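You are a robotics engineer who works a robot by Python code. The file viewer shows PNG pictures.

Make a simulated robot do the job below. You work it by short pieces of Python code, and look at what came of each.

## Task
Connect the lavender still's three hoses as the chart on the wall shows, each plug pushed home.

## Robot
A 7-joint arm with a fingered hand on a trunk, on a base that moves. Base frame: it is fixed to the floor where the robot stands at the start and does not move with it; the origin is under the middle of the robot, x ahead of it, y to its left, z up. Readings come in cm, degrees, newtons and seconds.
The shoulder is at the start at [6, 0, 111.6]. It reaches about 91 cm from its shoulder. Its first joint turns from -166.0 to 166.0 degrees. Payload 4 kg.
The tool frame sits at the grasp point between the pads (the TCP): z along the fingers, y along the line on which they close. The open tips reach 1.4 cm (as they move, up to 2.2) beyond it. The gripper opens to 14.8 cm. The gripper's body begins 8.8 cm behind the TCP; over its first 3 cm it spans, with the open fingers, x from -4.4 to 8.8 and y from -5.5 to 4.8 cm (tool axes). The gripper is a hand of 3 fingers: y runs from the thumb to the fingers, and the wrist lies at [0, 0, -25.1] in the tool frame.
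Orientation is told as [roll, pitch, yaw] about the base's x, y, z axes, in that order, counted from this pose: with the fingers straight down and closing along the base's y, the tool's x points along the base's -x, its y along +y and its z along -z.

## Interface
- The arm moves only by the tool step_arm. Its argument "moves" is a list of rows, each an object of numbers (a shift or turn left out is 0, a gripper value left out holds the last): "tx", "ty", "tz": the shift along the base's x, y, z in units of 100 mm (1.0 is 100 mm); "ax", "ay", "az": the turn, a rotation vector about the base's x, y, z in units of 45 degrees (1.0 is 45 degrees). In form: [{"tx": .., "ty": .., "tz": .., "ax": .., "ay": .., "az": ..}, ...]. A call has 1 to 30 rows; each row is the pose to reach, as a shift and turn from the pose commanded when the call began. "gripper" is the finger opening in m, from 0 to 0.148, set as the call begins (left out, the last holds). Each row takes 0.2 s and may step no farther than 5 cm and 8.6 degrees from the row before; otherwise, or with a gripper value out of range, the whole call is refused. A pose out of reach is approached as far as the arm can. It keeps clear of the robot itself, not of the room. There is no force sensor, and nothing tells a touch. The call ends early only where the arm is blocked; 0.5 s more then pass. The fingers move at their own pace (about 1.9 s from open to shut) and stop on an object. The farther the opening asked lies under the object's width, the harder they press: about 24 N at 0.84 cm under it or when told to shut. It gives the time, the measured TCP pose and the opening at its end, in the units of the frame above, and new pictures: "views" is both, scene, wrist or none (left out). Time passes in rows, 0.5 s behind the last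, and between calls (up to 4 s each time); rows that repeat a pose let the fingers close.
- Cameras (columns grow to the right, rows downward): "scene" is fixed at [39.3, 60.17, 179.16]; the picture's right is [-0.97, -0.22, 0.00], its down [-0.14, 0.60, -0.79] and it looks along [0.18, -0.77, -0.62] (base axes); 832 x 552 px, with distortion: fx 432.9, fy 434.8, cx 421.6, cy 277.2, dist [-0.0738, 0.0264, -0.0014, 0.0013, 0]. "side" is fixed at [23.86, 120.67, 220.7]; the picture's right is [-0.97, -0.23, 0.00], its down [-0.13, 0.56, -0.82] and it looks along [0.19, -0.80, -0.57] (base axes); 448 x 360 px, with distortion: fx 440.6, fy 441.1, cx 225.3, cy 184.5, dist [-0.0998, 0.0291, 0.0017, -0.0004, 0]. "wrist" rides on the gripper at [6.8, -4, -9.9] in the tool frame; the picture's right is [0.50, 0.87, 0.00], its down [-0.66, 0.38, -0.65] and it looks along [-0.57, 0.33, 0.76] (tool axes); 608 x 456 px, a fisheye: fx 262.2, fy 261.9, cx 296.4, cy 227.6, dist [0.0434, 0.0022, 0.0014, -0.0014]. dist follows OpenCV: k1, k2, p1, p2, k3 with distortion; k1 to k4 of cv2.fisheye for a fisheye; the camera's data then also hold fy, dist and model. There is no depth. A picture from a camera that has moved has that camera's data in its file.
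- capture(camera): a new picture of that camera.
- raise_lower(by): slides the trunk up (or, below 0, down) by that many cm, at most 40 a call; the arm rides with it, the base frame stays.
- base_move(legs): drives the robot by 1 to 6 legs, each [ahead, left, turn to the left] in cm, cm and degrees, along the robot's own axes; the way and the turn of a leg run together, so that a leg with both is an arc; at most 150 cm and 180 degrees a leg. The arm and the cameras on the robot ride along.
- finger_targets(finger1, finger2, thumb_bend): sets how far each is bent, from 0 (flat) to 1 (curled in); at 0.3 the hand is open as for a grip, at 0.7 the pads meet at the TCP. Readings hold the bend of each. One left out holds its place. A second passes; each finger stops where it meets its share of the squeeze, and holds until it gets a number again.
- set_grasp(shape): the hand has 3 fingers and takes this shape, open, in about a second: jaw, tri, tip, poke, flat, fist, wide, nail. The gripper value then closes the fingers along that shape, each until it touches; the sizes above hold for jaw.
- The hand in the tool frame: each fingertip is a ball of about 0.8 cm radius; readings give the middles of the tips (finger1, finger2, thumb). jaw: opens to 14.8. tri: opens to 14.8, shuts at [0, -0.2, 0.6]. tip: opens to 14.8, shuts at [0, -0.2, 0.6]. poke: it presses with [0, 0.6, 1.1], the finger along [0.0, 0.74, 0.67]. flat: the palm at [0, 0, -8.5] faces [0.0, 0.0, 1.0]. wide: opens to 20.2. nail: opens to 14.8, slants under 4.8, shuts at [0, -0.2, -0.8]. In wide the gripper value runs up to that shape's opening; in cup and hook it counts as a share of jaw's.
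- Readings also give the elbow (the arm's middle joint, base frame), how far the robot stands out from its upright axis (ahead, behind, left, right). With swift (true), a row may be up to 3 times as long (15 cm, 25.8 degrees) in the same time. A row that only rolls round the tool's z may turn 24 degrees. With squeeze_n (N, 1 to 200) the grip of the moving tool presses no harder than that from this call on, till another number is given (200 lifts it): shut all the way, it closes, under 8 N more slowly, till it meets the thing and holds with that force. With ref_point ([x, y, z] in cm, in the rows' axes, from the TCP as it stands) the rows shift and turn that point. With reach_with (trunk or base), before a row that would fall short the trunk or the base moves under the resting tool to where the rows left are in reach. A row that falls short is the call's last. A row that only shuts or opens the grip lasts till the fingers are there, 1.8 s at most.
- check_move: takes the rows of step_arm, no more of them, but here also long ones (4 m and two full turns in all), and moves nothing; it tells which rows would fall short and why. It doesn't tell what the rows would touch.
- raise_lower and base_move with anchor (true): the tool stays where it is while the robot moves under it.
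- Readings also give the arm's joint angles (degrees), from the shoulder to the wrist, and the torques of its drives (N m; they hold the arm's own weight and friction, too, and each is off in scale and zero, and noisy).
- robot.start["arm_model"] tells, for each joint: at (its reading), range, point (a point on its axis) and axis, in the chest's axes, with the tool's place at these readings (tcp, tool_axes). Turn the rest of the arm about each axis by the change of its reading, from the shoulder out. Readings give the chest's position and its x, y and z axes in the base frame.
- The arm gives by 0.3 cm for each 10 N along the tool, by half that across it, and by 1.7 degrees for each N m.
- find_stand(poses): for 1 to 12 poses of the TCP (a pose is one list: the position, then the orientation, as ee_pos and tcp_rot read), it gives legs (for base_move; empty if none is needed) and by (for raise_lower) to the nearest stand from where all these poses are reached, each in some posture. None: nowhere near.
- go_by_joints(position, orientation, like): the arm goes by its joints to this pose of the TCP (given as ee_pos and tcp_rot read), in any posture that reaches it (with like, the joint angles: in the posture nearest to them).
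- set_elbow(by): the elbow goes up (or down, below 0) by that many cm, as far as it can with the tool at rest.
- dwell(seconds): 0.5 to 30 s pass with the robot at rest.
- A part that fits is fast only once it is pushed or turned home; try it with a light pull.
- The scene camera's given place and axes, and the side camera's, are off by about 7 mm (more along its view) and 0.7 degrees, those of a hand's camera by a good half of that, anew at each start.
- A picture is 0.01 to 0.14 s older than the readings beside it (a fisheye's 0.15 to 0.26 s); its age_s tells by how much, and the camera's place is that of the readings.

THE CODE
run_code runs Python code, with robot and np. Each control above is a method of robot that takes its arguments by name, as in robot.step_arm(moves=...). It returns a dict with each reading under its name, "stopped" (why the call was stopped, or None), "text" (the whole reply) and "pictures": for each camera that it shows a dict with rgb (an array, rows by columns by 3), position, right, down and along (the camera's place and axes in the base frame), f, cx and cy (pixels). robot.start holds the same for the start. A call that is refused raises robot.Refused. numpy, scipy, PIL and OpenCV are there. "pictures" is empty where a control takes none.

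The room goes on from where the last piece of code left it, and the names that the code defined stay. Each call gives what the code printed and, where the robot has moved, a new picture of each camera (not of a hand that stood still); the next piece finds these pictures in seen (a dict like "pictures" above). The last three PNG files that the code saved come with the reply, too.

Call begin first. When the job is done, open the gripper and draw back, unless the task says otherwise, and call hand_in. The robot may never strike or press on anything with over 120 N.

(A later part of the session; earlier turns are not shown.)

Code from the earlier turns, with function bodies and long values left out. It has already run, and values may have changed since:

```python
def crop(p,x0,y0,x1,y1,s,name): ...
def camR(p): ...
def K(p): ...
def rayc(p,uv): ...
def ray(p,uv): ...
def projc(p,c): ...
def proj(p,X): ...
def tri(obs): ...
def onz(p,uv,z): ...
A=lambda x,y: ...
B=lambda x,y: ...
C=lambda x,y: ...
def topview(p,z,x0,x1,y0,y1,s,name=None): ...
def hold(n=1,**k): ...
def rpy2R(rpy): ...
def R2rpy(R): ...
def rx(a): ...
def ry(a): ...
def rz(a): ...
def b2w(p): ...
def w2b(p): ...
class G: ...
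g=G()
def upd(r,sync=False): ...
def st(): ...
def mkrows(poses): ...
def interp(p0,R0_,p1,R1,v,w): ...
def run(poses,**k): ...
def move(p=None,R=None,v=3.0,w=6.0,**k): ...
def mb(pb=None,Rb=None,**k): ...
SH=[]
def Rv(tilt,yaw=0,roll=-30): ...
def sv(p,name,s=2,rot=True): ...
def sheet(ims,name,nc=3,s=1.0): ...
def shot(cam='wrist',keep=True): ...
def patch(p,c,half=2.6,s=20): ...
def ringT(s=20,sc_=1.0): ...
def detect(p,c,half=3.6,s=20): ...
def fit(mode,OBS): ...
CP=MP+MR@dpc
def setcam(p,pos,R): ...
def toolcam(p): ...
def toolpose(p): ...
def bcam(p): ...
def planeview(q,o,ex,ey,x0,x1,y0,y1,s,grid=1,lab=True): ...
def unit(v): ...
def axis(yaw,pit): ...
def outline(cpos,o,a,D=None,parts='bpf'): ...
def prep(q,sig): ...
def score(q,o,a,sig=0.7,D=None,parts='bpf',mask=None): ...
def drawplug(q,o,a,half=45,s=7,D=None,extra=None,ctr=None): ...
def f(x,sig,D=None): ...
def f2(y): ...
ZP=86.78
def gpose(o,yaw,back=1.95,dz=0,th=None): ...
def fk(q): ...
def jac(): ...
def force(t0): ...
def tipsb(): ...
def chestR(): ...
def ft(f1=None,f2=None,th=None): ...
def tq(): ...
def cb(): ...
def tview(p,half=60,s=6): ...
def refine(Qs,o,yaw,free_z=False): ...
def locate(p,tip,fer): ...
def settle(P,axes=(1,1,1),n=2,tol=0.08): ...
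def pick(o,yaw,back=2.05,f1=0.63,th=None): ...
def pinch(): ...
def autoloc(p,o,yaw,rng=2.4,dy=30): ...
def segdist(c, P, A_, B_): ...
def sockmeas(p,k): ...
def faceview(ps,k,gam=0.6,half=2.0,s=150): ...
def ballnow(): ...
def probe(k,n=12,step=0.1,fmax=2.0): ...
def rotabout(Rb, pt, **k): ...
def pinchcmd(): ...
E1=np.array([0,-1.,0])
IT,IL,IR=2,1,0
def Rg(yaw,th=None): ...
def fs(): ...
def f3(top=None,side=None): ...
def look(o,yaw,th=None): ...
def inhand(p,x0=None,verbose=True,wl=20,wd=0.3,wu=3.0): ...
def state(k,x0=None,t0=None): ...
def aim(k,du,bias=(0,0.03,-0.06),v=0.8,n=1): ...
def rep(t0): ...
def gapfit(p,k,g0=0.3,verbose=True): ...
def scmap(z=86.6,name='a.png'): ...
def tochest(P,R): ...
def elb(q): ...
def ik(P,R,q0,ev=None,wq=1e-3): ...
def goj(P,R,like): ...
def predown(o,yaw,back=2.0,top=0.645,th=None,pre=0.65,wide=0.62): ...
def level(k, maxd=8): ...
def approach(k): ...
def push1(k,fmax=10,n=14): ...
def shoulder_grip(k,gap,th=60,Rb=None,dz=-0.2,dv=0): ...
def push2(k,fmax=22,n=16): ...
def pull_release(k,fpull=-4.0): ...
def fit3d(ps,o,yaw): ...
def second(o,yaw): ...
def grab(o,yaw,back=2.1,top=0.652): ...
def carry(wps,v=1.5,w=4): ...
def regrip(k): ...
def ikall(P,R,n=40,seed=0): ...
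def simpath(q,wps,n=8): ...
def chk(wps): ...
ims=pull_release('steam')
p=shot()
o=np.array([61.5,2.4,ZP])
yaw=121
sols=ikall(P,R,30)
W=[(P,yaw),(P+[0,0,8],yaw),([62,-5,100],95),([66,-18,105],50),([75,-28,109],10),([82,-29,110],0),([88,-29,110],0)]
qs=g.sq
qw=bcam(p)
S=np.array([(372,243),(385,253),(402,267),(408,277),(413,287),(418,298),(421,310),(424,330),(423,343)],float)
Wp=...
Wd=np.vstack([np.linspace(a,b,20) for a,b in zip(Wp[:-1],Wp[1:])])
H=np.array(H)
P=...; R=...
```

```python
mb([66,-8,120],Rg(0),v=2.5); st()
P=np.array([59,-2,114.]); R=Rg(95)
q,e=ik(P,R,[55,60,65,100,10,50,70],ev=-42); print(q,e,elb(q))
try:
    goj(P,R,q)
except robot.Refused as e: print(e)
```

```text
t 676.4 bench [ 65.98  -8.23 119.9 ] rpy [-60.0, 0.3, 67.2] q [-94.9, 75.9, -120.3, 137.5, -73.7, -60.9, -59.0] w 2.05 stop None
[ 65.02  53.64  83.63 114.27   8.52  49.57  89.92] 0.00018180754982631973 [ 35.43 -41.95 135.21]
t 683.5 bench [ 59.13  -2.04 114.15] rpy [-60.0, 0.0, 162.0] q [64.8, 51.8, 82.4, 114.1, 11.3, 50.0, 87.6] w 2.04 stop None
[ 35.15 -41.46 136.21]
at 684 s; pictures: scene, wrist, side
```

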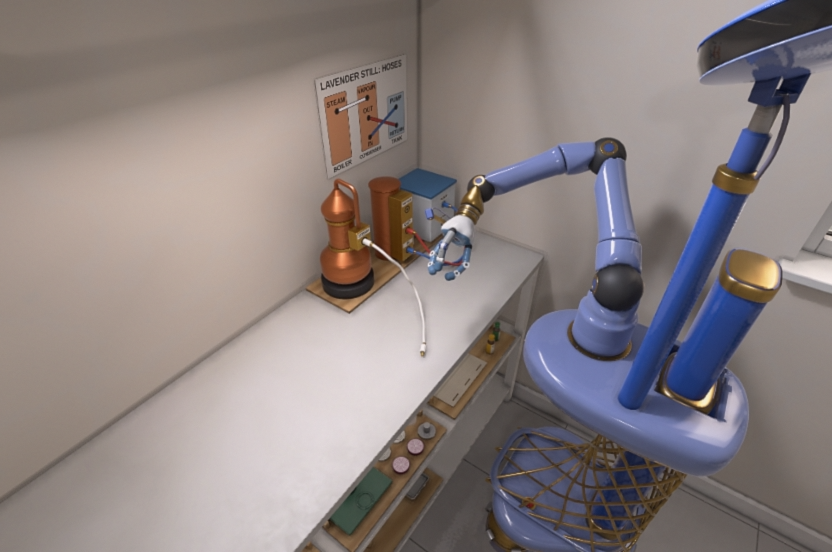

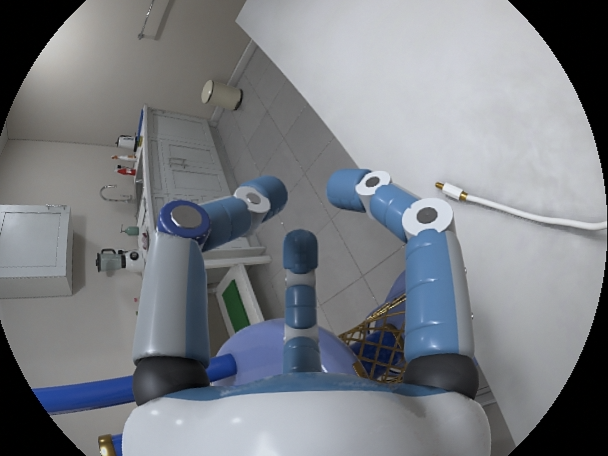

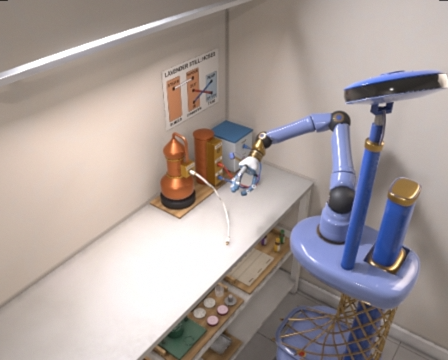

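```python
p0=shot(); o,yaw=autoloc(p0,np.array([61.3,2.4,ZP]),121,rng=1.5,dy=10)
p=look(o,yaw); st(); sv(p,'b.png'); p2=second(o,yaw); st()
o1,y1=autoloc(p,o,yaw,rng=0.9,dy=10); o2,y2=autoloc(p2,o,yaw,rng=0.9,dy=10)
x,ims=fit3d([p,p2],o2,y2)
sheet([drawplug(bcam(p),o1,axis(y1,0),half=50,s=6),drawplug(bcam(p2),o2,axis(y2,0),half=50,s=6)]+ims,'a.png',4,0.75)
```

```text
plug [61.25  2.69] 117.53832046500327 score 22.59197101115422
t 687.6 bench [61.67 -4.47 92.29] rpy [-59.9, 0.0, -175.2] q [42.0, 78.4, 58.6, 88.4, -7.9, 66.4, 67.5] w 2.04 stop None
t 689.7 bench [63.6   6.02 92.52] rpy [-59.9, 0.0, -175.2] q [28.8, 80.6, 60.0, 82.8, -5.9, 60.3, 73.0] w 2.04 stop None
plug [61.31  2.65] 116.50444905752695 score 20.42459412263588
plug [61.14  2.61] 117.4988488130102 score 13.724078442421478
3d [61.31  2.62 86.89] [115.87   0.95] score 15.701508811517705
at 690 s; pictures: scene, wrist, side, b.png, a.png
```

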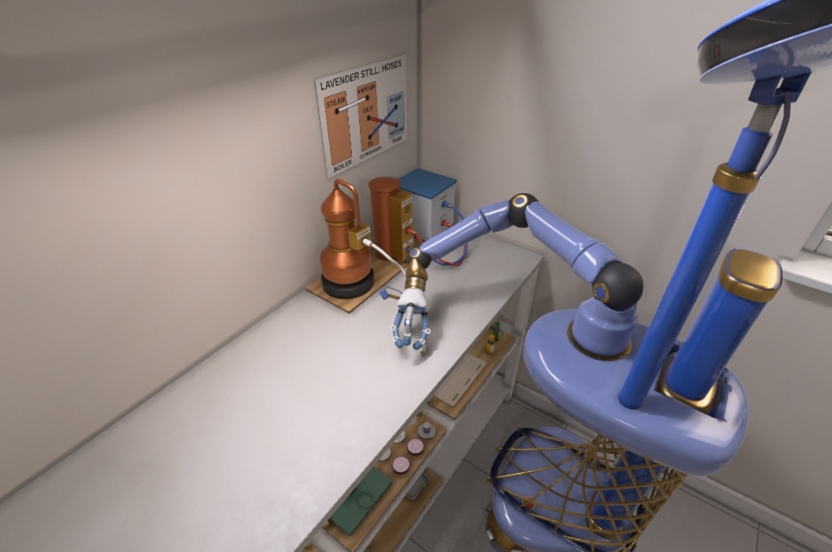

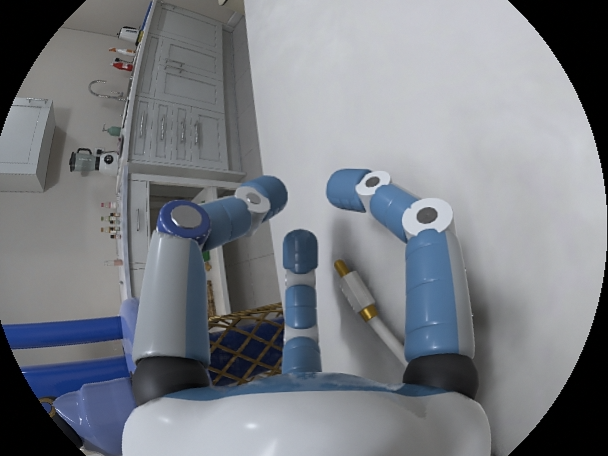

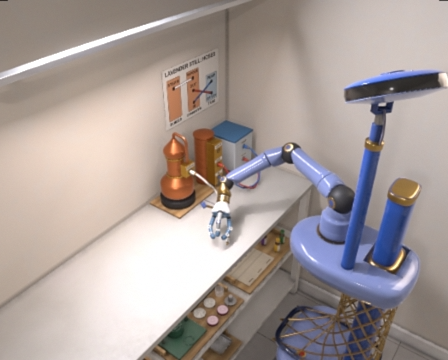

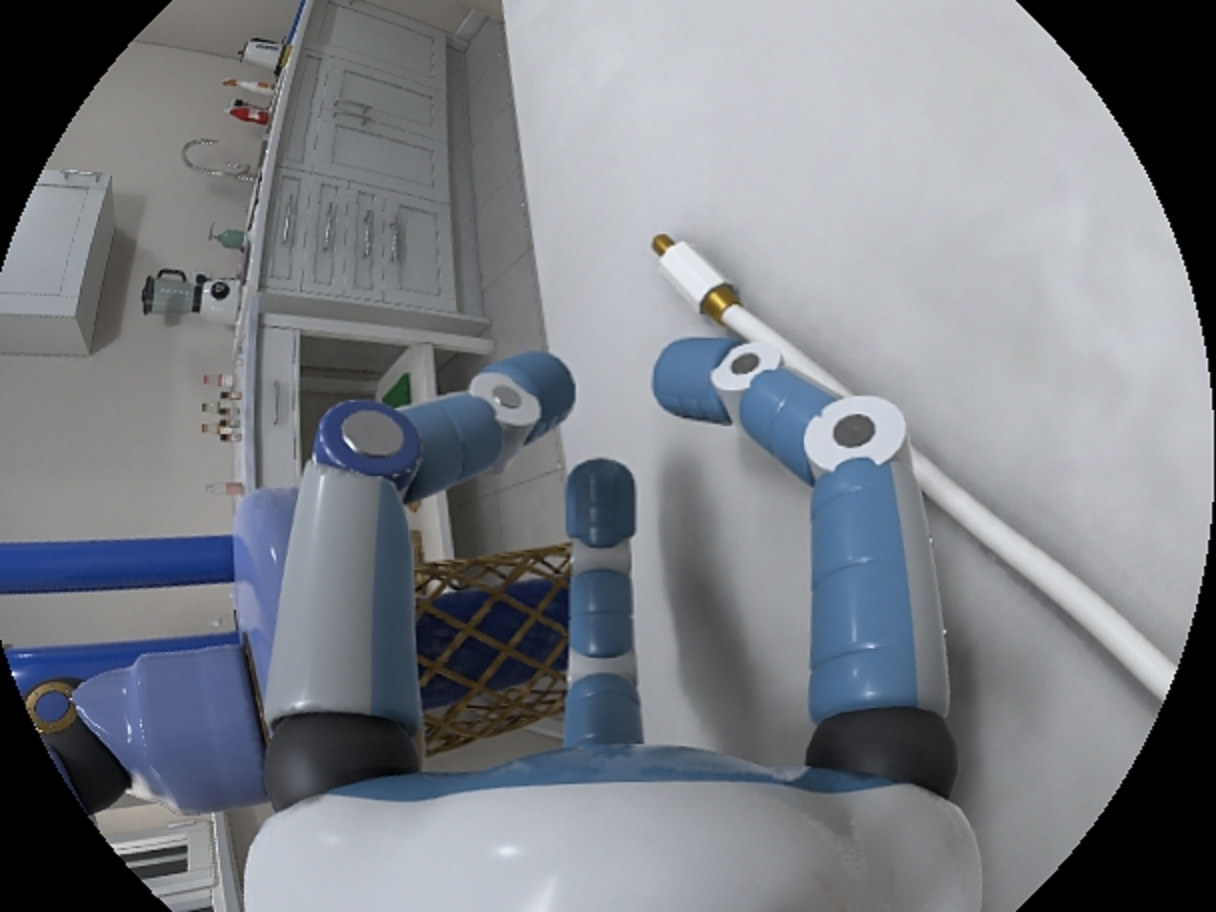

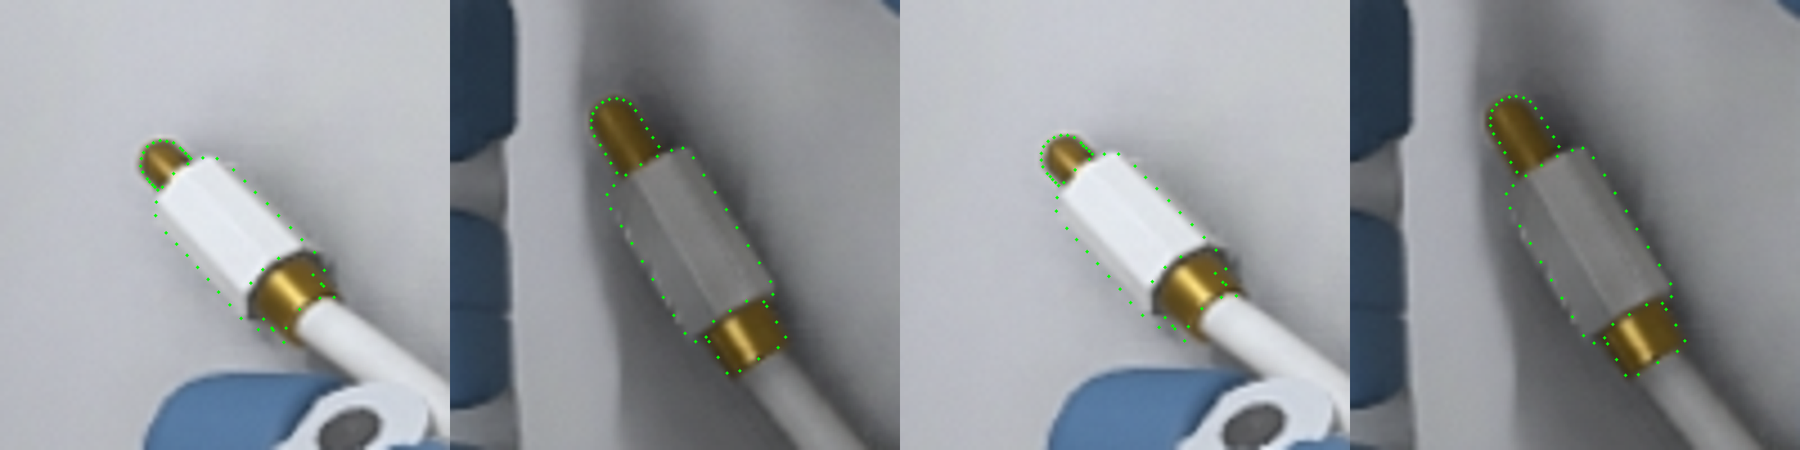

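```python
o=np.array([61.25,2.63,86.85]); yaw=118.5
ims=grab(o,yaw,back=2.05); sheet(ims,'a.png',3,1); st()
W=[([63,-1,94],115),([62,-6,100],95),([66,-18,105],50),([75,-28,109],10),([82,-29,110],0),([88,-29,110],0)]
print(chk([(np.array(P,float),Rg(y)) for P,y in W])); simpath(g.r['joint angles'],[(cb(),yaw)]+W)
```

```text
[[88.49 88.41 88.33 88.25 88.17 88.09 88.01 87.93 87.85 87.77 87.69 87.61]
 [87.49 87.44 87.44 87.36 87.23 87.12 87.11 86.84 86.85 86.85 86.86 86.98]
 [-0.16  0.16  0.94  1.25  0.54  0.69 -0.78 -0.03  0.99  0.63 -1.66 -6.51]]
down 11 [62.35  0.76 87.84] [62.28  0.62 88.07] [ 0.26 -1.58 -2.79]
bend [0.65, 0.64, 0.65] e1 [ 1.73 -1.01 -1.13] el [ 0.03  1.48 -1.36] z [0.61 0.74 0.49] tipz [89.26 86.82 86.85] sp 2.85
bend [0.64, 0.67, 0.65] e1 [ 1.73 -0.38 -0.92] el [ 0.03  1.14 -1.56] z [0.61 0.6  0.76] tipz [89.32 87.5  86.96] sp 2.76
[ 0.16 -1.65 -0.15]
inhand [ 1.99 -0.19 -0.18] yaw,pitch [-7.79  0.18] score 20.7 axis at pinch [ 0.01  0.08 -0.18] ball [ 3.28 -0.54 -1.08] top rel sh [-0.86  0.43  2.27]
bend [0.65, 0.69, 0.65] e1 [ 1.73  0.17 -1.36] el [ 0.03  0.91 -1.46] z [0.61 0.68 0.44] tipz [91.13 89.74 88.55] sp 2.83
inhand [ 2.23  0.13 -0.73] yaw,pitch [ -0.08 -12.58] score 9.5 axis at pinch [-0.05  0.14 -0.23] ball [ 3.42 -0.14 -1.75] top rel sh [-1.02  0.17  2.72]
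t 705.8 bench [62.19  0.85 89.94] rpy [-59.9, 0.1, -174.4] q [35.1, 81.3, 58.2, 85.8, -7.9, 62.5, 68.9] w 1.89 stop None
every row is in reach
fingertips at the last pose, as now bent (base frame): [[68.8, -62.0, 108.7], [70.7, -60.2, 109.8], [71.0, -61.4, 111.3]]
[63, -1, 94] 115 [39. 77. 60. 89. -6. 63. 71.] 0.00 [ 48. -37. 121.]
[62, -6, 100] 95 [ 59.  66.  66. 109.   2.  47.  77.] 0.00 [ 40. -44. 127.]
[66, -18, 105] 50 [ 86.  57.  76. 129.  16.  15.  85.] 0.00 [ 26. -47. 133.]
[75, -28, 109] 10 [ 82.  49.  78. 127.  31. -18. 100.] 0.00 [ 28. -44. 137.]
[82, -29, 110] 0 [ 66.  46.  69. 115.  42. -25. 101.] 0.00 [ 34. -40. 138.]
[88, -29, 110] 0 [ 55.  48.  61. 102.  49. -21.  95.] 0.00 [ 38. -38. 136.]
at 706 s; pictures: scene, wrist, side, a.png
```

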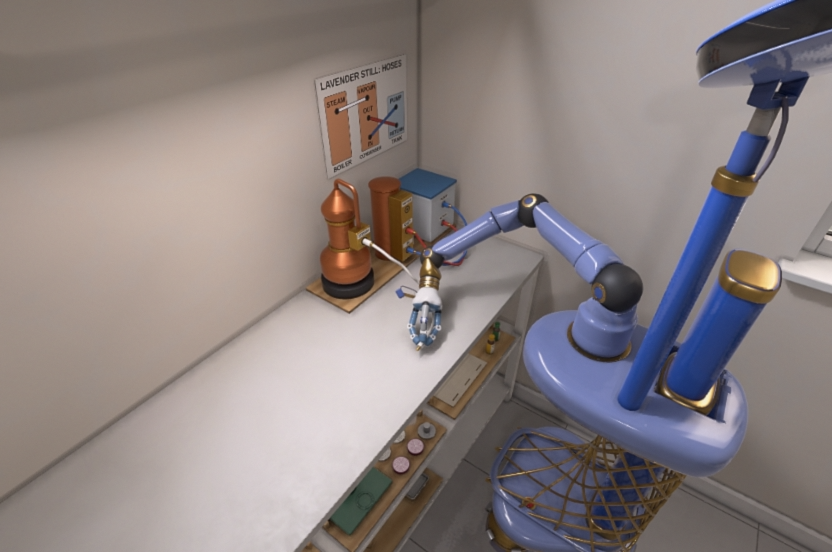

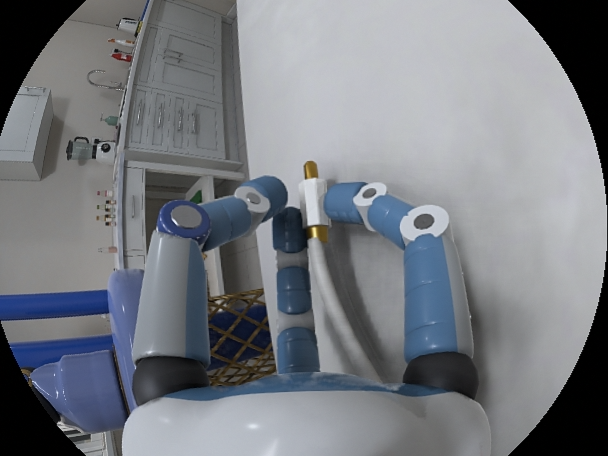

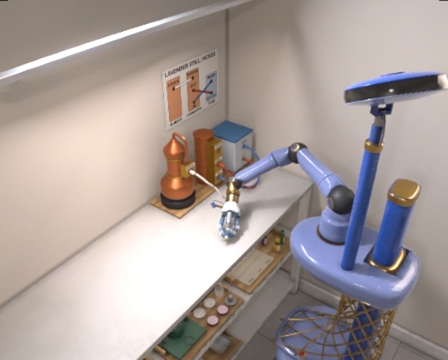

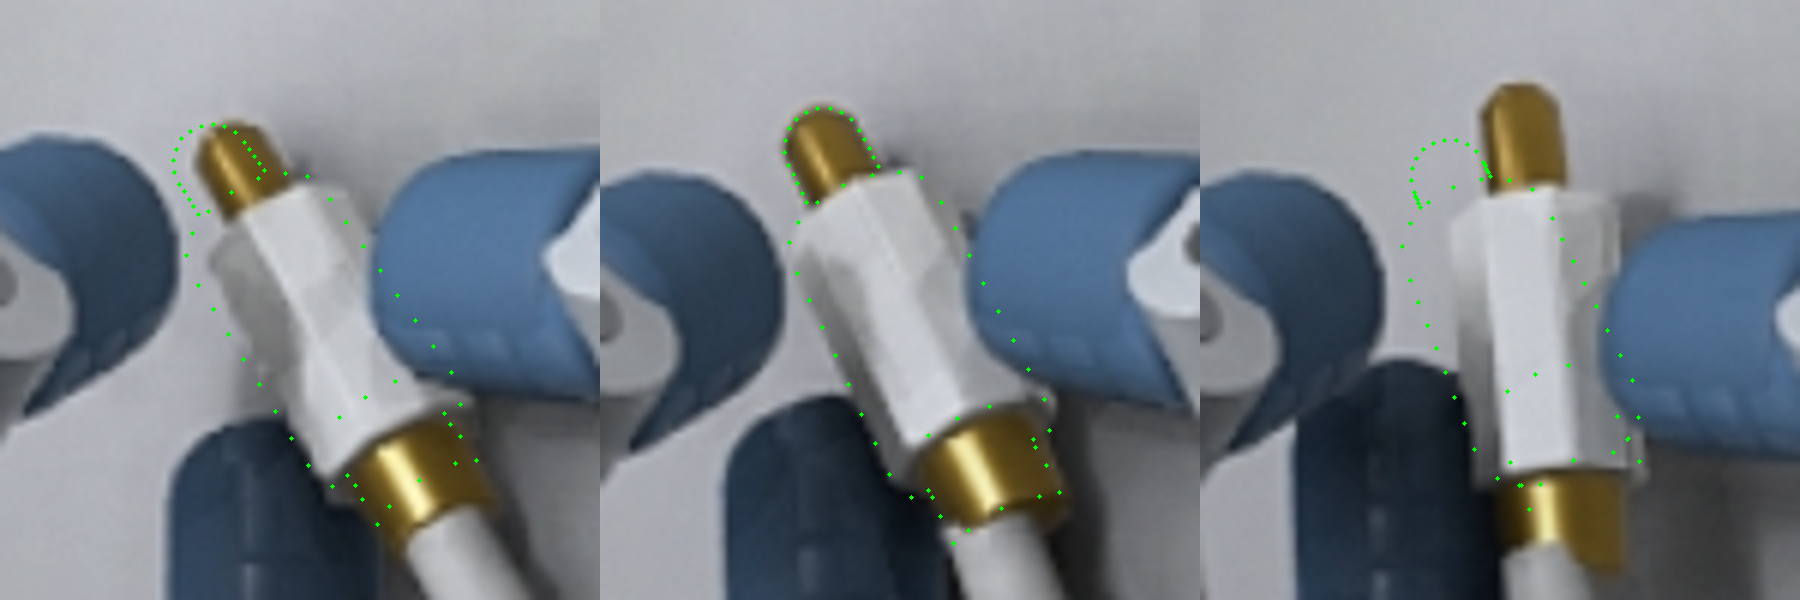

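```python
mb(cb()+[0,0,-1.3],v=0.5); fs(); f3(None,0.62); upd(hold(1)); mb(cb()+[0,0,2.5],v=0.8)
p=look(o,yaw); st(); sv(p,'b.png')
o1,y1=autoloc(p,o,yaw,rng=1.8,dy=30); p2=second(o1,y1); o2,y2=autoloc(p2,o1,y1,rng=0.9,dy=10)
x,ims=fit3d([p,p2],o2,y2)
sheet([drawplug(bcam(p),o1,axis(y1,0),half=50,s=6),drawplug(bcam(p2),o2,axis(y2,0),half=50,s=6)]+ims,'a.png',4,0.75)
```

```text
bend [0.65, 0.69, 0.65] e1 [ 1.73  0.17 -1.36] el [ 0.03  0.91 -1.46] z [0.61 0.68 0.44] tipz [89.94 88.56 87.35] sp 2.83
t 711.5 bench [61.66 -4.66 92.38] rpy [-59.9, 0.0, -174.4] q [41.7, 78.5, 58.5, 87.7, -8.0, 67.5, 67.0] w 1.94 stop None
plug [60.06  2.81] 124.85369053008363 score 17.48494848358717
plug [60.03  2.77] 126.05220734012535 score 15.548139484667395
3d [60.06  2.81 86.82] [124.63   1.95] score 16.845794637540337
at 714 s; pictures: scene, wrist, side, b.png, a.png
```

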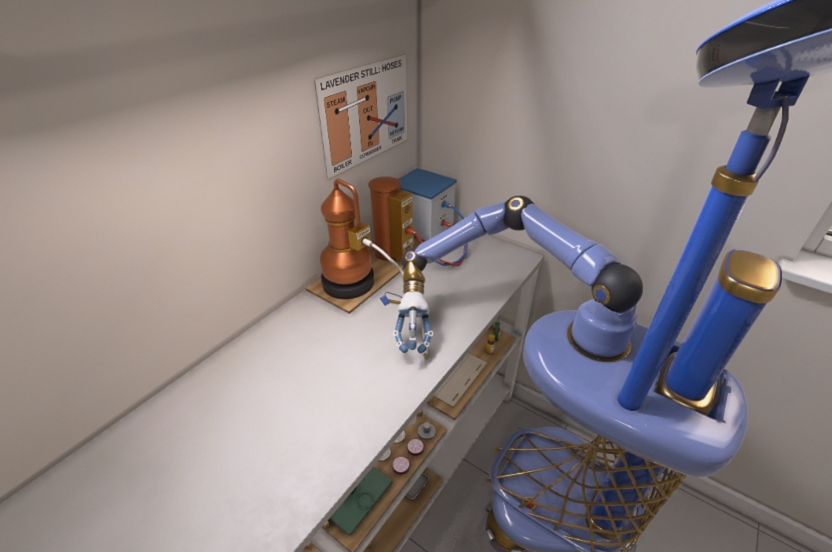

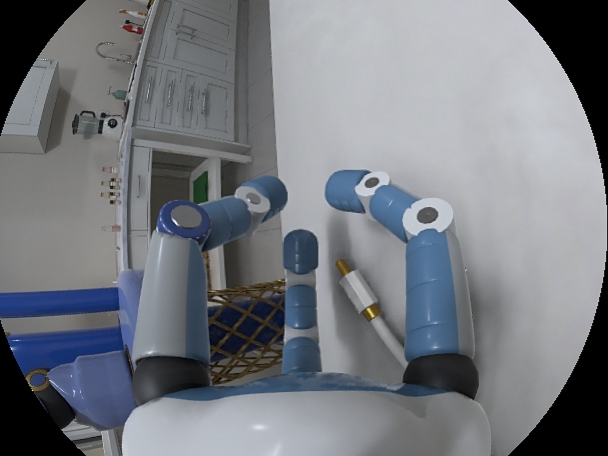

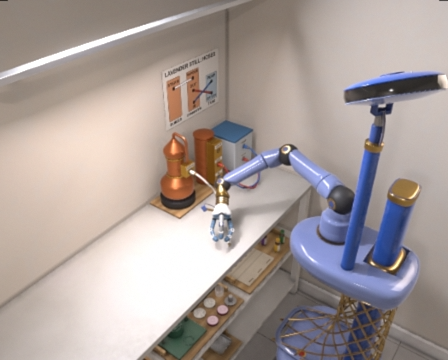

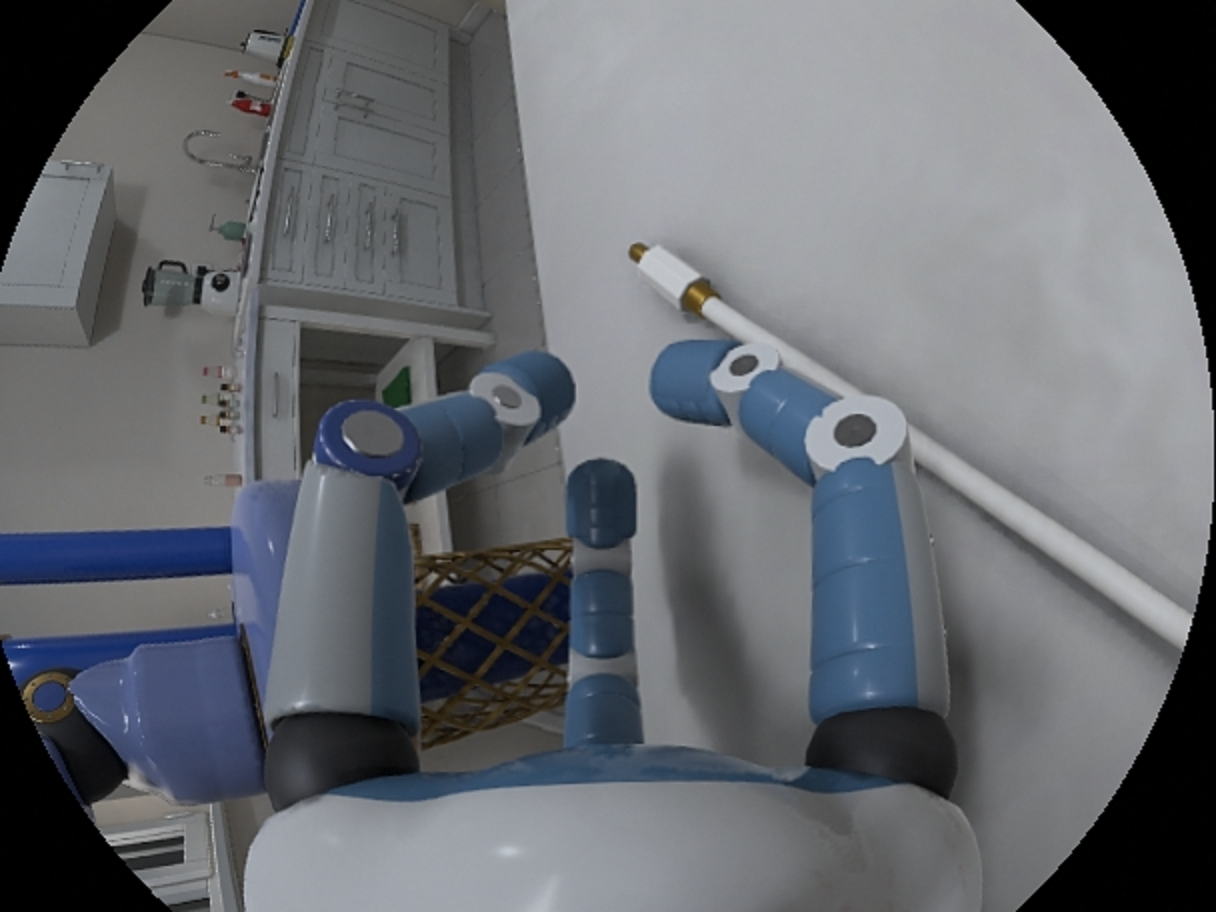

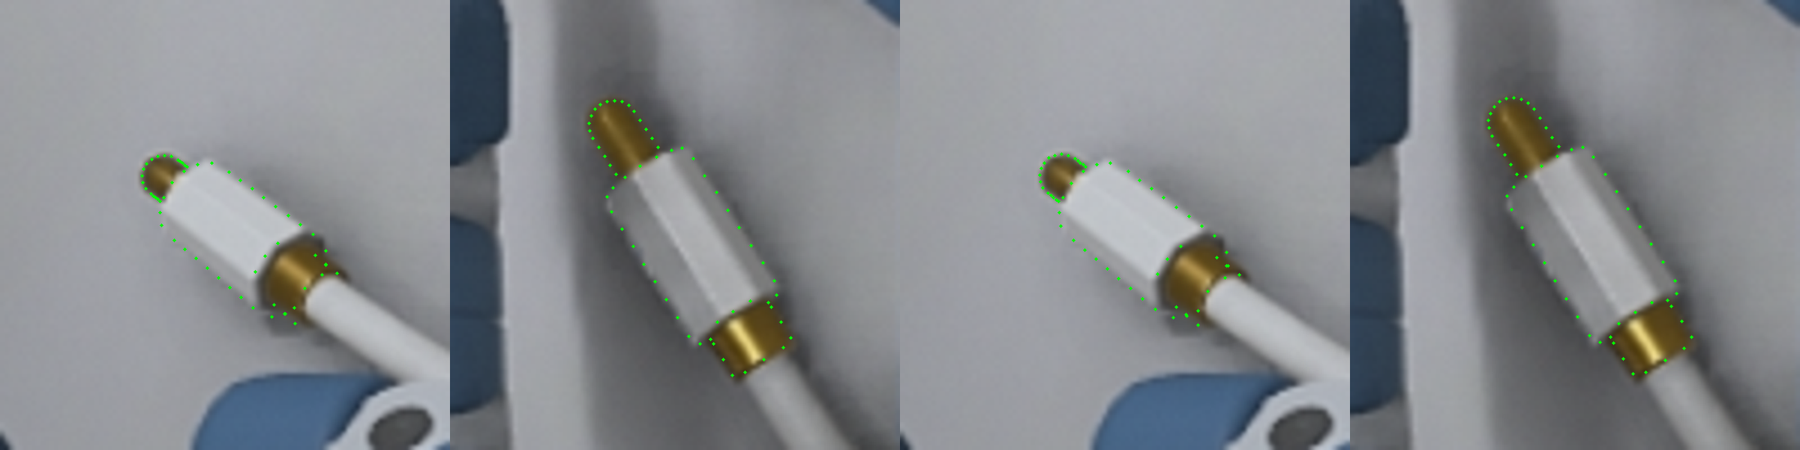

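```python
def e1s():
    T=np.array(shot()['tips']); return T[[IL,IR]]@E1
o=np.array([60.06,2.8,86.82]); yaw=125.3
P,R=gpose(o,yaw,back=2.0,dz=3); mb(P,R,v=1.5); f3(0.652,0.62)
P,R=gpose(o,yaw,back=2.0,dz=1.5); mb(P,R,v=0.8); settle(P,(1,1,0),2)
mb(cb()+[0,0,-0.7],v=0.35); f3(None,0.65); fs(); ts=[tq()]
for z in (88.4,88.25,88.12,88.04,87.98):
    mb([cb()[0],cb()[1],z],v=0.2); upd(hold(1)); e=e1s(); print(z,w2b(g.p)-[P[0],P[1],0],tipsb()[[IL,IR],2],e)
    if z>88.2: ts.append(tq()); g.t0=np.mean(ts,0)
    if e.min()<-0.92: break
pa=shot(); fs(); print(force(g.t0))
ot,at,xx,q=inhand(pa,wl=0,wd=0,wu=3)
sheet([drawplug(bcam(pa),o,axis(yaw,0),half=50,s=6),drawplug(q,ot,at,half=50,s=6)],'a.png',2,1)
```

```text
bend [0.65, 0.65, 0.65] e1 [ 1.73 -0.9  -0.91] el [ 0.03  1.43 -1.49] z [0.61 0.63 0.59] tipz [89.97 87.69 87.69] sp 2.92
88.4 [ 0.03 -0.16 88.52] [87.43 87.43] [-0.9  -0.91]
88.25 [ 0.16 -0.01 88.37] [87.45 87.28] [-0.75 -0.91]
88.12 [ 0.07 -0.02 88.36] [87.44 87.33] [-0.75 -0.81]
88.04 [-0.01 -0.09 88.14] [87.06 87.11] [-0.88 -0.81]
87.98 [ 0.01 -0.01 88.  ] [86.92 86.97] [-0.88 -0.81]
bend [0.65, 0.65, 0.65] e1 [ 1.73 -0.88 -0.81] el [ 0.03  1.51 -1.56] z [0.61 0.64 0.65] tipz [89.19 86.92 86.97] sp 3.07
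[-0.08 -0.04 -0.23]
inhand [ 1.97  0.09 -0.22] yaw,pitch [-0.2   1.71] score 19.4 axis at pinch [ 0.01  0.1  -0.28] ball [ 3.13  0.06 -1.24] top rel sh [-0.71 -0.04  2.47]
at 724 s; pictures: scene, wrist, side, a.png
```

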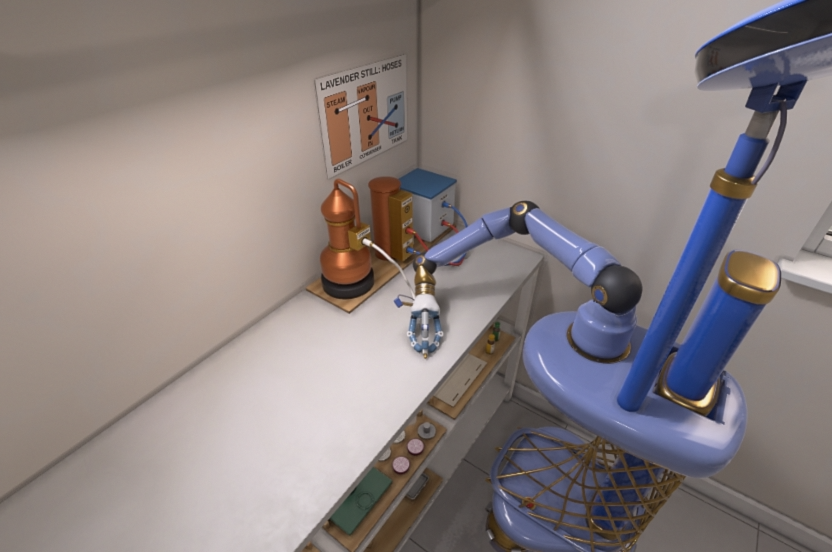

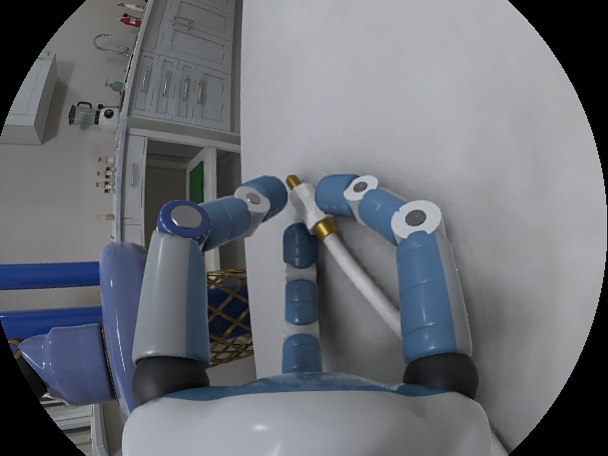

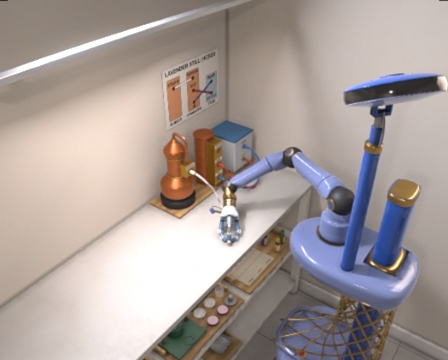

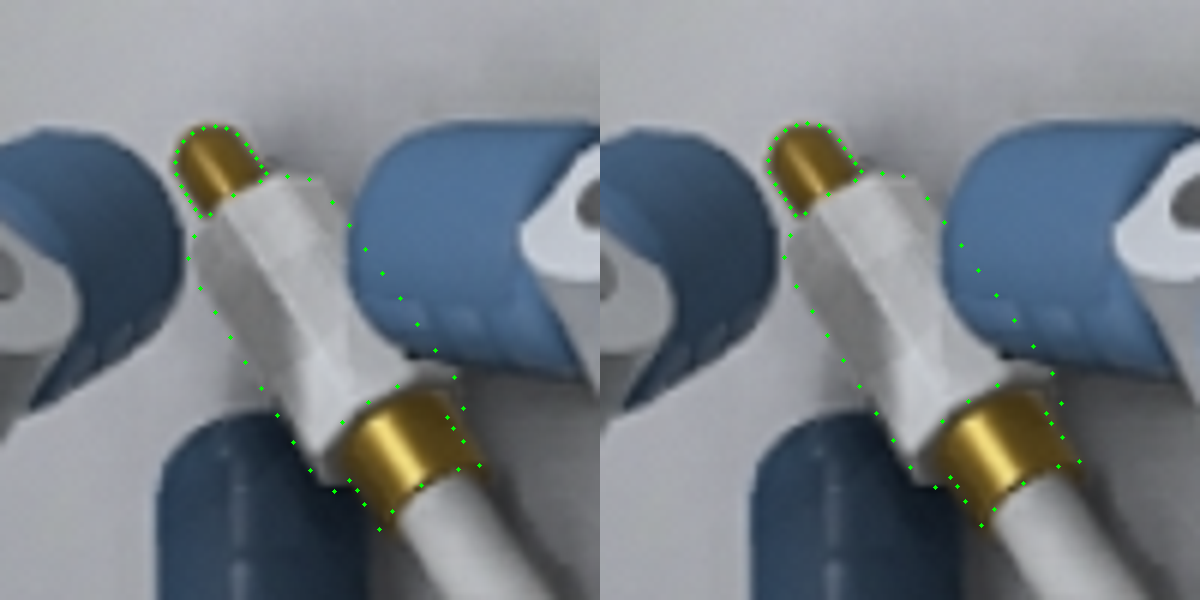

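```python
ims=[]
f3(None,0.685); fs(); print(force(g.t0))
p=shot(); g.ot,g.at,g.x,q=inhand(p); ims.append(drawplug(q,g.ot,g.at,half=50,s=6))
mb(cb()+[0,0,0.6],v=0.6); mb(cb()+[0,0,1.5],v=1); upd(hold(1)); fs()
p=shot(); g.ot,g.at,g.x,q=inhand(p,g.x); ims.append(drawplug(q,g.ot,g.at,half=50,s=6))
upd(hold(8)); fs(); p=shot(); g.ot,g.at,g.x,q=inhand(p,g.x); ims.append(drawplug(q,g.ot,g.at,half=50,s=6))
sheet(ims,'a.png',3,1); st()
```

```text
bend [0.65, 0.67, 0.65] e1 [ 1.73 -0.56 -0.59] el [ 0.03  1.13 -1.4 ] z [0.61 0.66 0.76] tipz [89.18 87.18 87.1 ] sp 2.53
[-0.03  0.29 -0.09]
inhand [ 2.13  0.17 -0.18] yaw,pitch [3.02 1.8 ] score 19.6 axis at pinch [ 0.    0.06 -0.25] ball [ 3.48  0.09 -1.  ] top rel sh [-1.06 -0.    2.23]
bend [0.65, 0.66, 0.65] e1 [ 1.73 -0.8  -0.77] el [ 0.03  1.22 -1.36] z [0.61 0.81 0.99] tipz [91.19 88.9  88.83] sp 2.59
inhand [ 1.96  0.09 -0.26] yaw,pitch [2.85 1.57] score 20.8 axis at pinch [ 0.01 -0.01 -0.31] ball [ 3.38  0.07 -1.36] top rel sh [-0.96  0.01  2.58]
bend [0.65, 0.66, 0.65] e1 [ 1.73 -0.8  -0.77] el [ 0.03  1.22 -1.36] z [0.61 0.81 0.99] tipz [91.18 88.89 88.82] sp 2.59
inhand [ 1.99  0.11 -0.28] yaw,pitch [2.95 1.6 ] score 21.2 axis at pinch [ 0.01  0.   -0.34] ball [ 3.4   0.09 -1.38] top rel sh [-0.98 -0.01  2.61]
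t 728.4 bench [61.41  1.06 89.99] rpy [-59.9, -0.1, -167.6] q [31.0, 80.9, 57.0, 81.6, -7.6, 69.1, 66.2] w 1.36 stop None
at 728 s; pictures: scene, wrist, side, a.png
```

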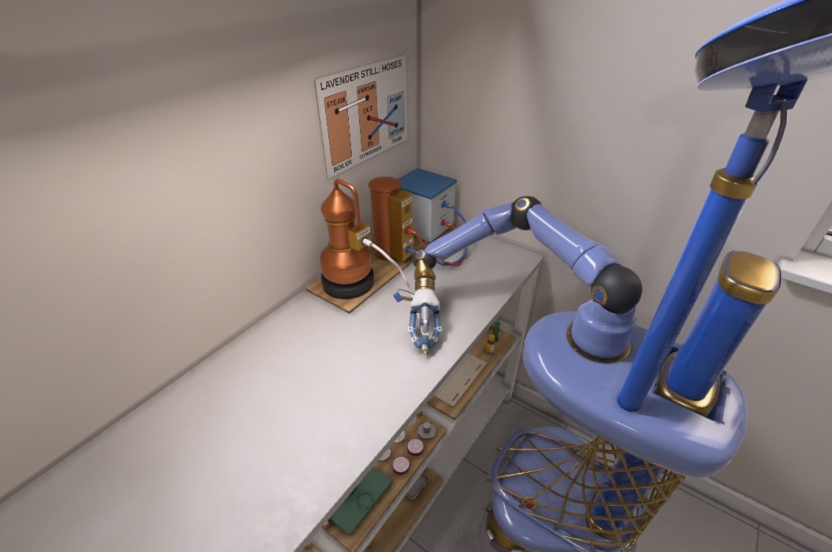

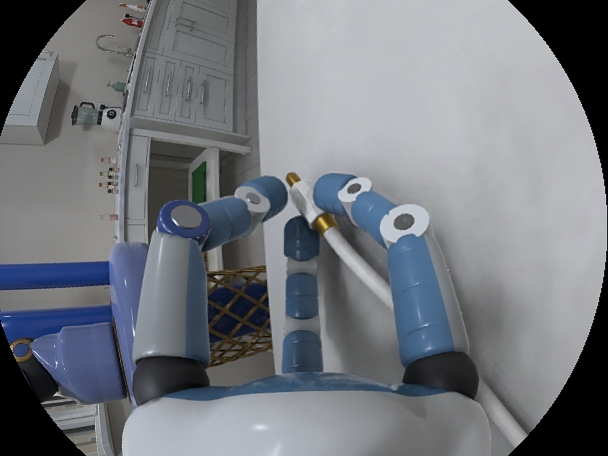

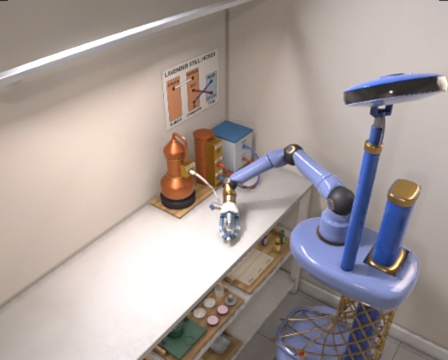

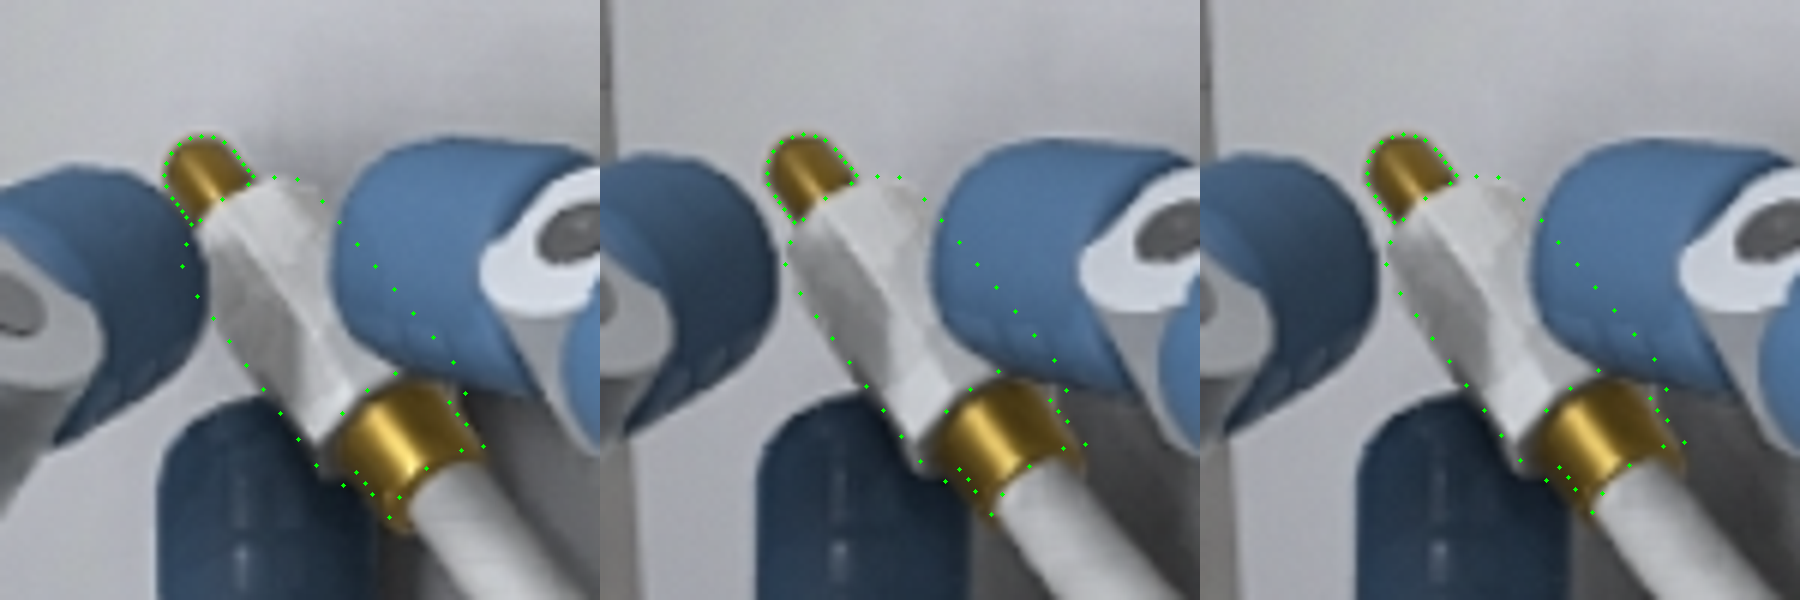

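```python
ims=carry([(np.array(P,float),Rg(y)) for P,y in [([62,-1,94],120),([62,-6,100],95),([65,-14,104],65)]],v=1.2,w=3.5); sheet(ims,'a.png',3,1)
```

```text
t 730.0 bench [61.83 -0.86 93.98] rpy [-60.1, -0.2, -172.6] q [37.3, 76.3, 59.9, 87.3, -5.7, 67.3, 69.5] w 1.36 stop None
  elbow [ 48.78 -36.15 121.18]
bend [0.65, 0.66, 0.65] e1 [ 1.73 -0.8  -0.77] el [ 0.03  1.22 -1.36] z [0.61 0.81 0.99] tipz [95.18 92.89 92.81] sp 2.59
inhand [ 1.98  0.11 -0.25] yaw,pitch [2.12 1.32] score 18.8 axis at pinch [ 0.01  0.03 -0.29] ball [ 3.4   0.07 -1.35] top rel sh [-0.97 -0.01  2.57]
t 732.3 bench [ 61.83  -5.96 100.05] rpy [-60.0, 0.2, 162.3] q [58.3, 65.5, 65.4, 109.5, 3.0, 46.6, 75.8] w 1.37 stop None
  elbow [ 39.79 -43.54 127.66]
bend [0.65, 0.66, 0.65] e1 [ 1.73 -0.8  -0.77] el [ 0.03  1.22 -1.36] z [0.61 0.81 0.99] tipz [101.24  98.95  98.89] sp 2.59
inhand [ 1.95  0.08 -0.18] yaw,pitch [2.23 1.71] score 18.7 axis at pinch [ 0.01  0.   -0.24] ball [ 3.37  0.05 -1.28] top rel sh [-0.95  0.02  2.5 ]
t 734.8 bench [ 64.87 -13.96 104.11] rpy [-60.0, -0.3, 132.0] q [77.9, 57.4, 71.7, 122.5, 14.7, 27.4, 80.4] w 1.38 stop None
  elbow [ 30.05 -46.14 132.23]
bend [0.65, 0.66, 0.65] e1 [ 1.73 -0.8  -0.77] el [ 0.03  1.22 -1.36] z [0.61 0.81 0.99] tipz [105.3  103.02 102.94] sp 2.59
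inhand [ 2.    0.09 -0.19] yaw,pitch [1.96 2.92] score 23.4 axis at pinch [ 0.01  0.02 -0.29] ball [ 3.41  0.06 -1.26] top rel sh [-0.99  0.01  2.51]
at 735 s; pictures: scene, wrist, side, a.png
```

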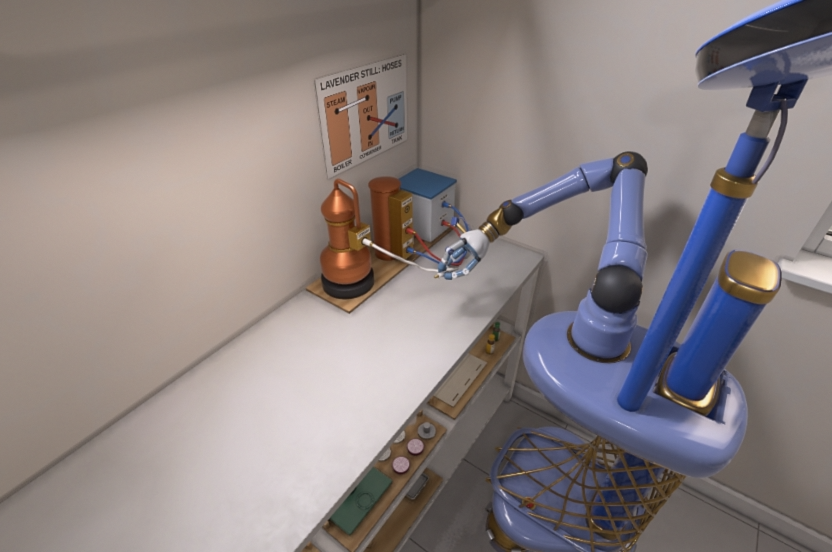

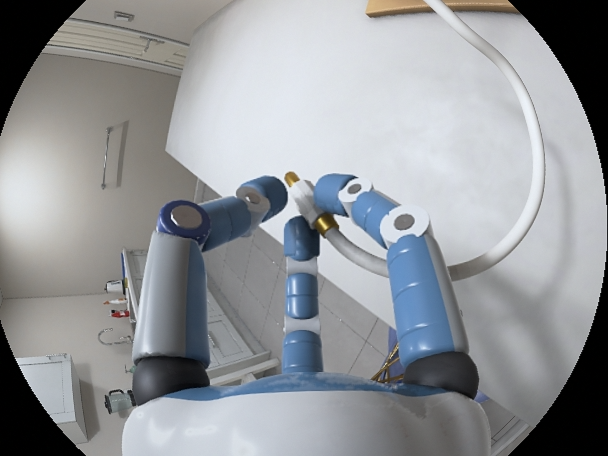

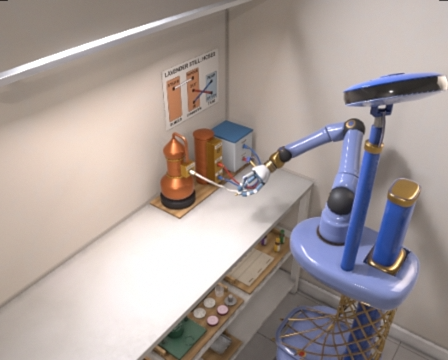

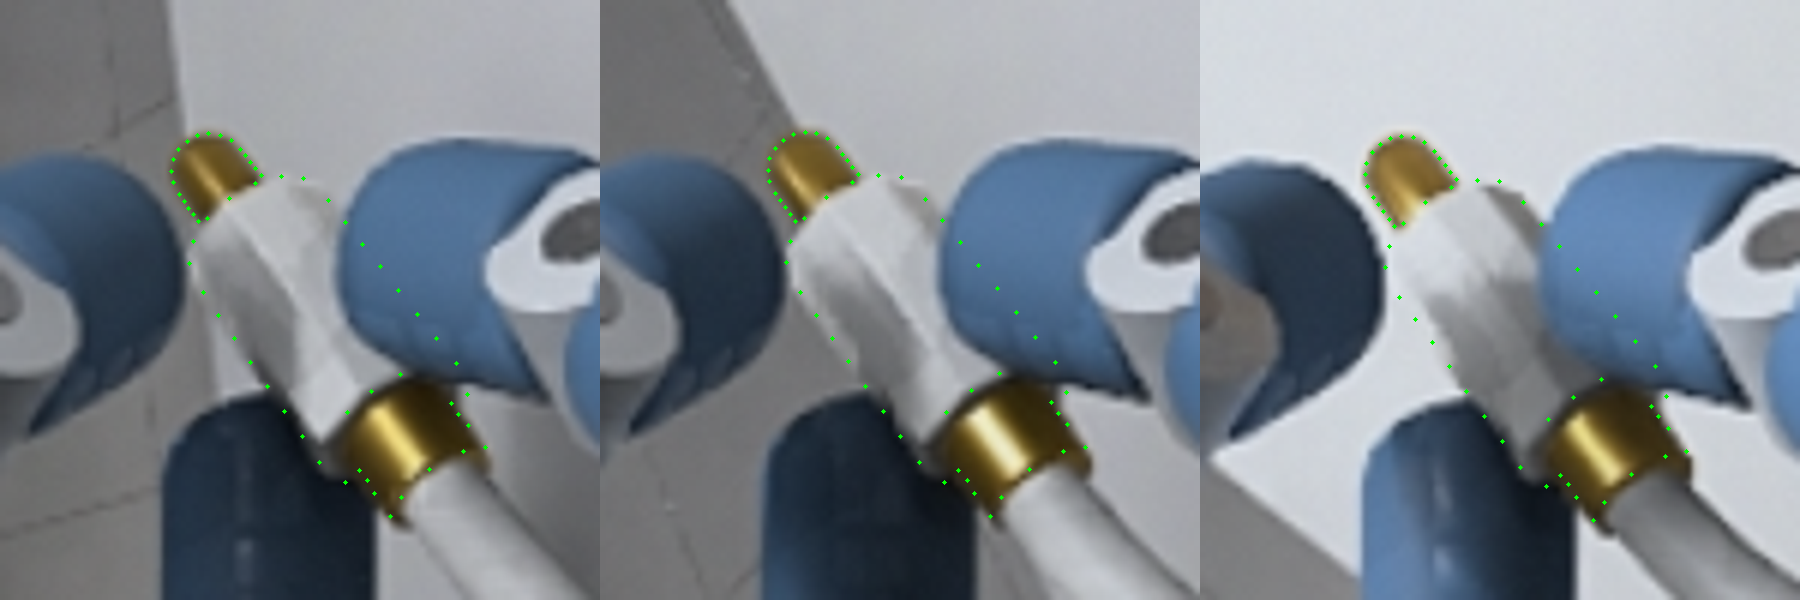

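```python
ims=carry([(np.array(P,float),Rg(y)) for P,y in [([70,-22,107],35),([76,-28,109],10),([82,-29.1,109.9],0)]],v=1.2,w=3.5); sheet(ims,'a.png',3,1); print(sockmeas(SH[-1],'vap'))
```

```text
t 737.4 bench [ 69.77 -21.87 107.19] rpy [-59.9, 0.1, 102.0] q [87.3, 53.1, 78.1, 128.3, 25.8, 4.4, 86.8] w 1.39 stop None
  elbow [ 25.33 -46.04 134.63]
bend [0.65, 0.66, 0.65] e1 [ 1.73 -0.8  -0.9 ] el [ 0.03  1.22 -1.38] z [0.61 0.81 0.88] tipz [108.38 106.09 105.97] sp 2.60
inhand [ 1.98  0.04 -0.03] yaw,pitch [1.57 4.59] score 26.5 axis at pinch [ 0.02 -0.02 -0.19] ball [ 3.31 -0.01 -1.11] top rel sh [-0.89  0.07  2.38]
t 739.8 bench [ 75.71 -27.94 109.19] rpy [-60.0, -0.1, 76.9] q [81.1, 47.8, 77.5, 125.5, 32.5, -17.4, 100.1] w 1.39 stop None
  elbow [ 28.05 -43.68 137.  ]
bend [0.64, 0.66, 0.65] e1 [ 1.73 -0.68 -0.9 ] el [ 0.03  1.19 -1.38] z [0.61 0.84 0.88] tipz [110.38 108.18 107.97] sp 2.58
inhand [ 1.89  0.01 -0.01] yaw,pitch [1.51 4.77] score 21.1 axis at pinch [ 0.02 -0.04 -0.17] ball [ 3.27 -0.05 -1.04] top rel sh [-0.85  0.11  2.32]
t 741.8 bench [ 81.86 -29.07 110.19] rpy [-60.0, -0.1, 67.5] q [67.0, 45.1, 69.5, 115.2, 41.8, -23.8, 101.4] w 1.4 stop None
  elbow [ 33.3  -40.19 137.84]
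bend [0.64, 0.66, 0.65] e1 [ 1.73 -0.68 -0.9 ] el [ 0.03  1.19 -1.38] z [0.61 0.84 0.88] tipz [111.38 109.18 108.97] sp 2.58
inhand [ 1.9   0.03 -0.04] yaw,pitch [1.68 5.17] score 17.4 axis at pinch [ 0.02 -0.02 -0.21] ball [ 3.28 -0.03 -1.06] top rel sh [-0.86  0.09  2.34]
(np.float32(0.9797861), array([ 90.2 , -29.43, 108.6 ]))
at 742 s; pictures: scene, wrist, side, a.png
```

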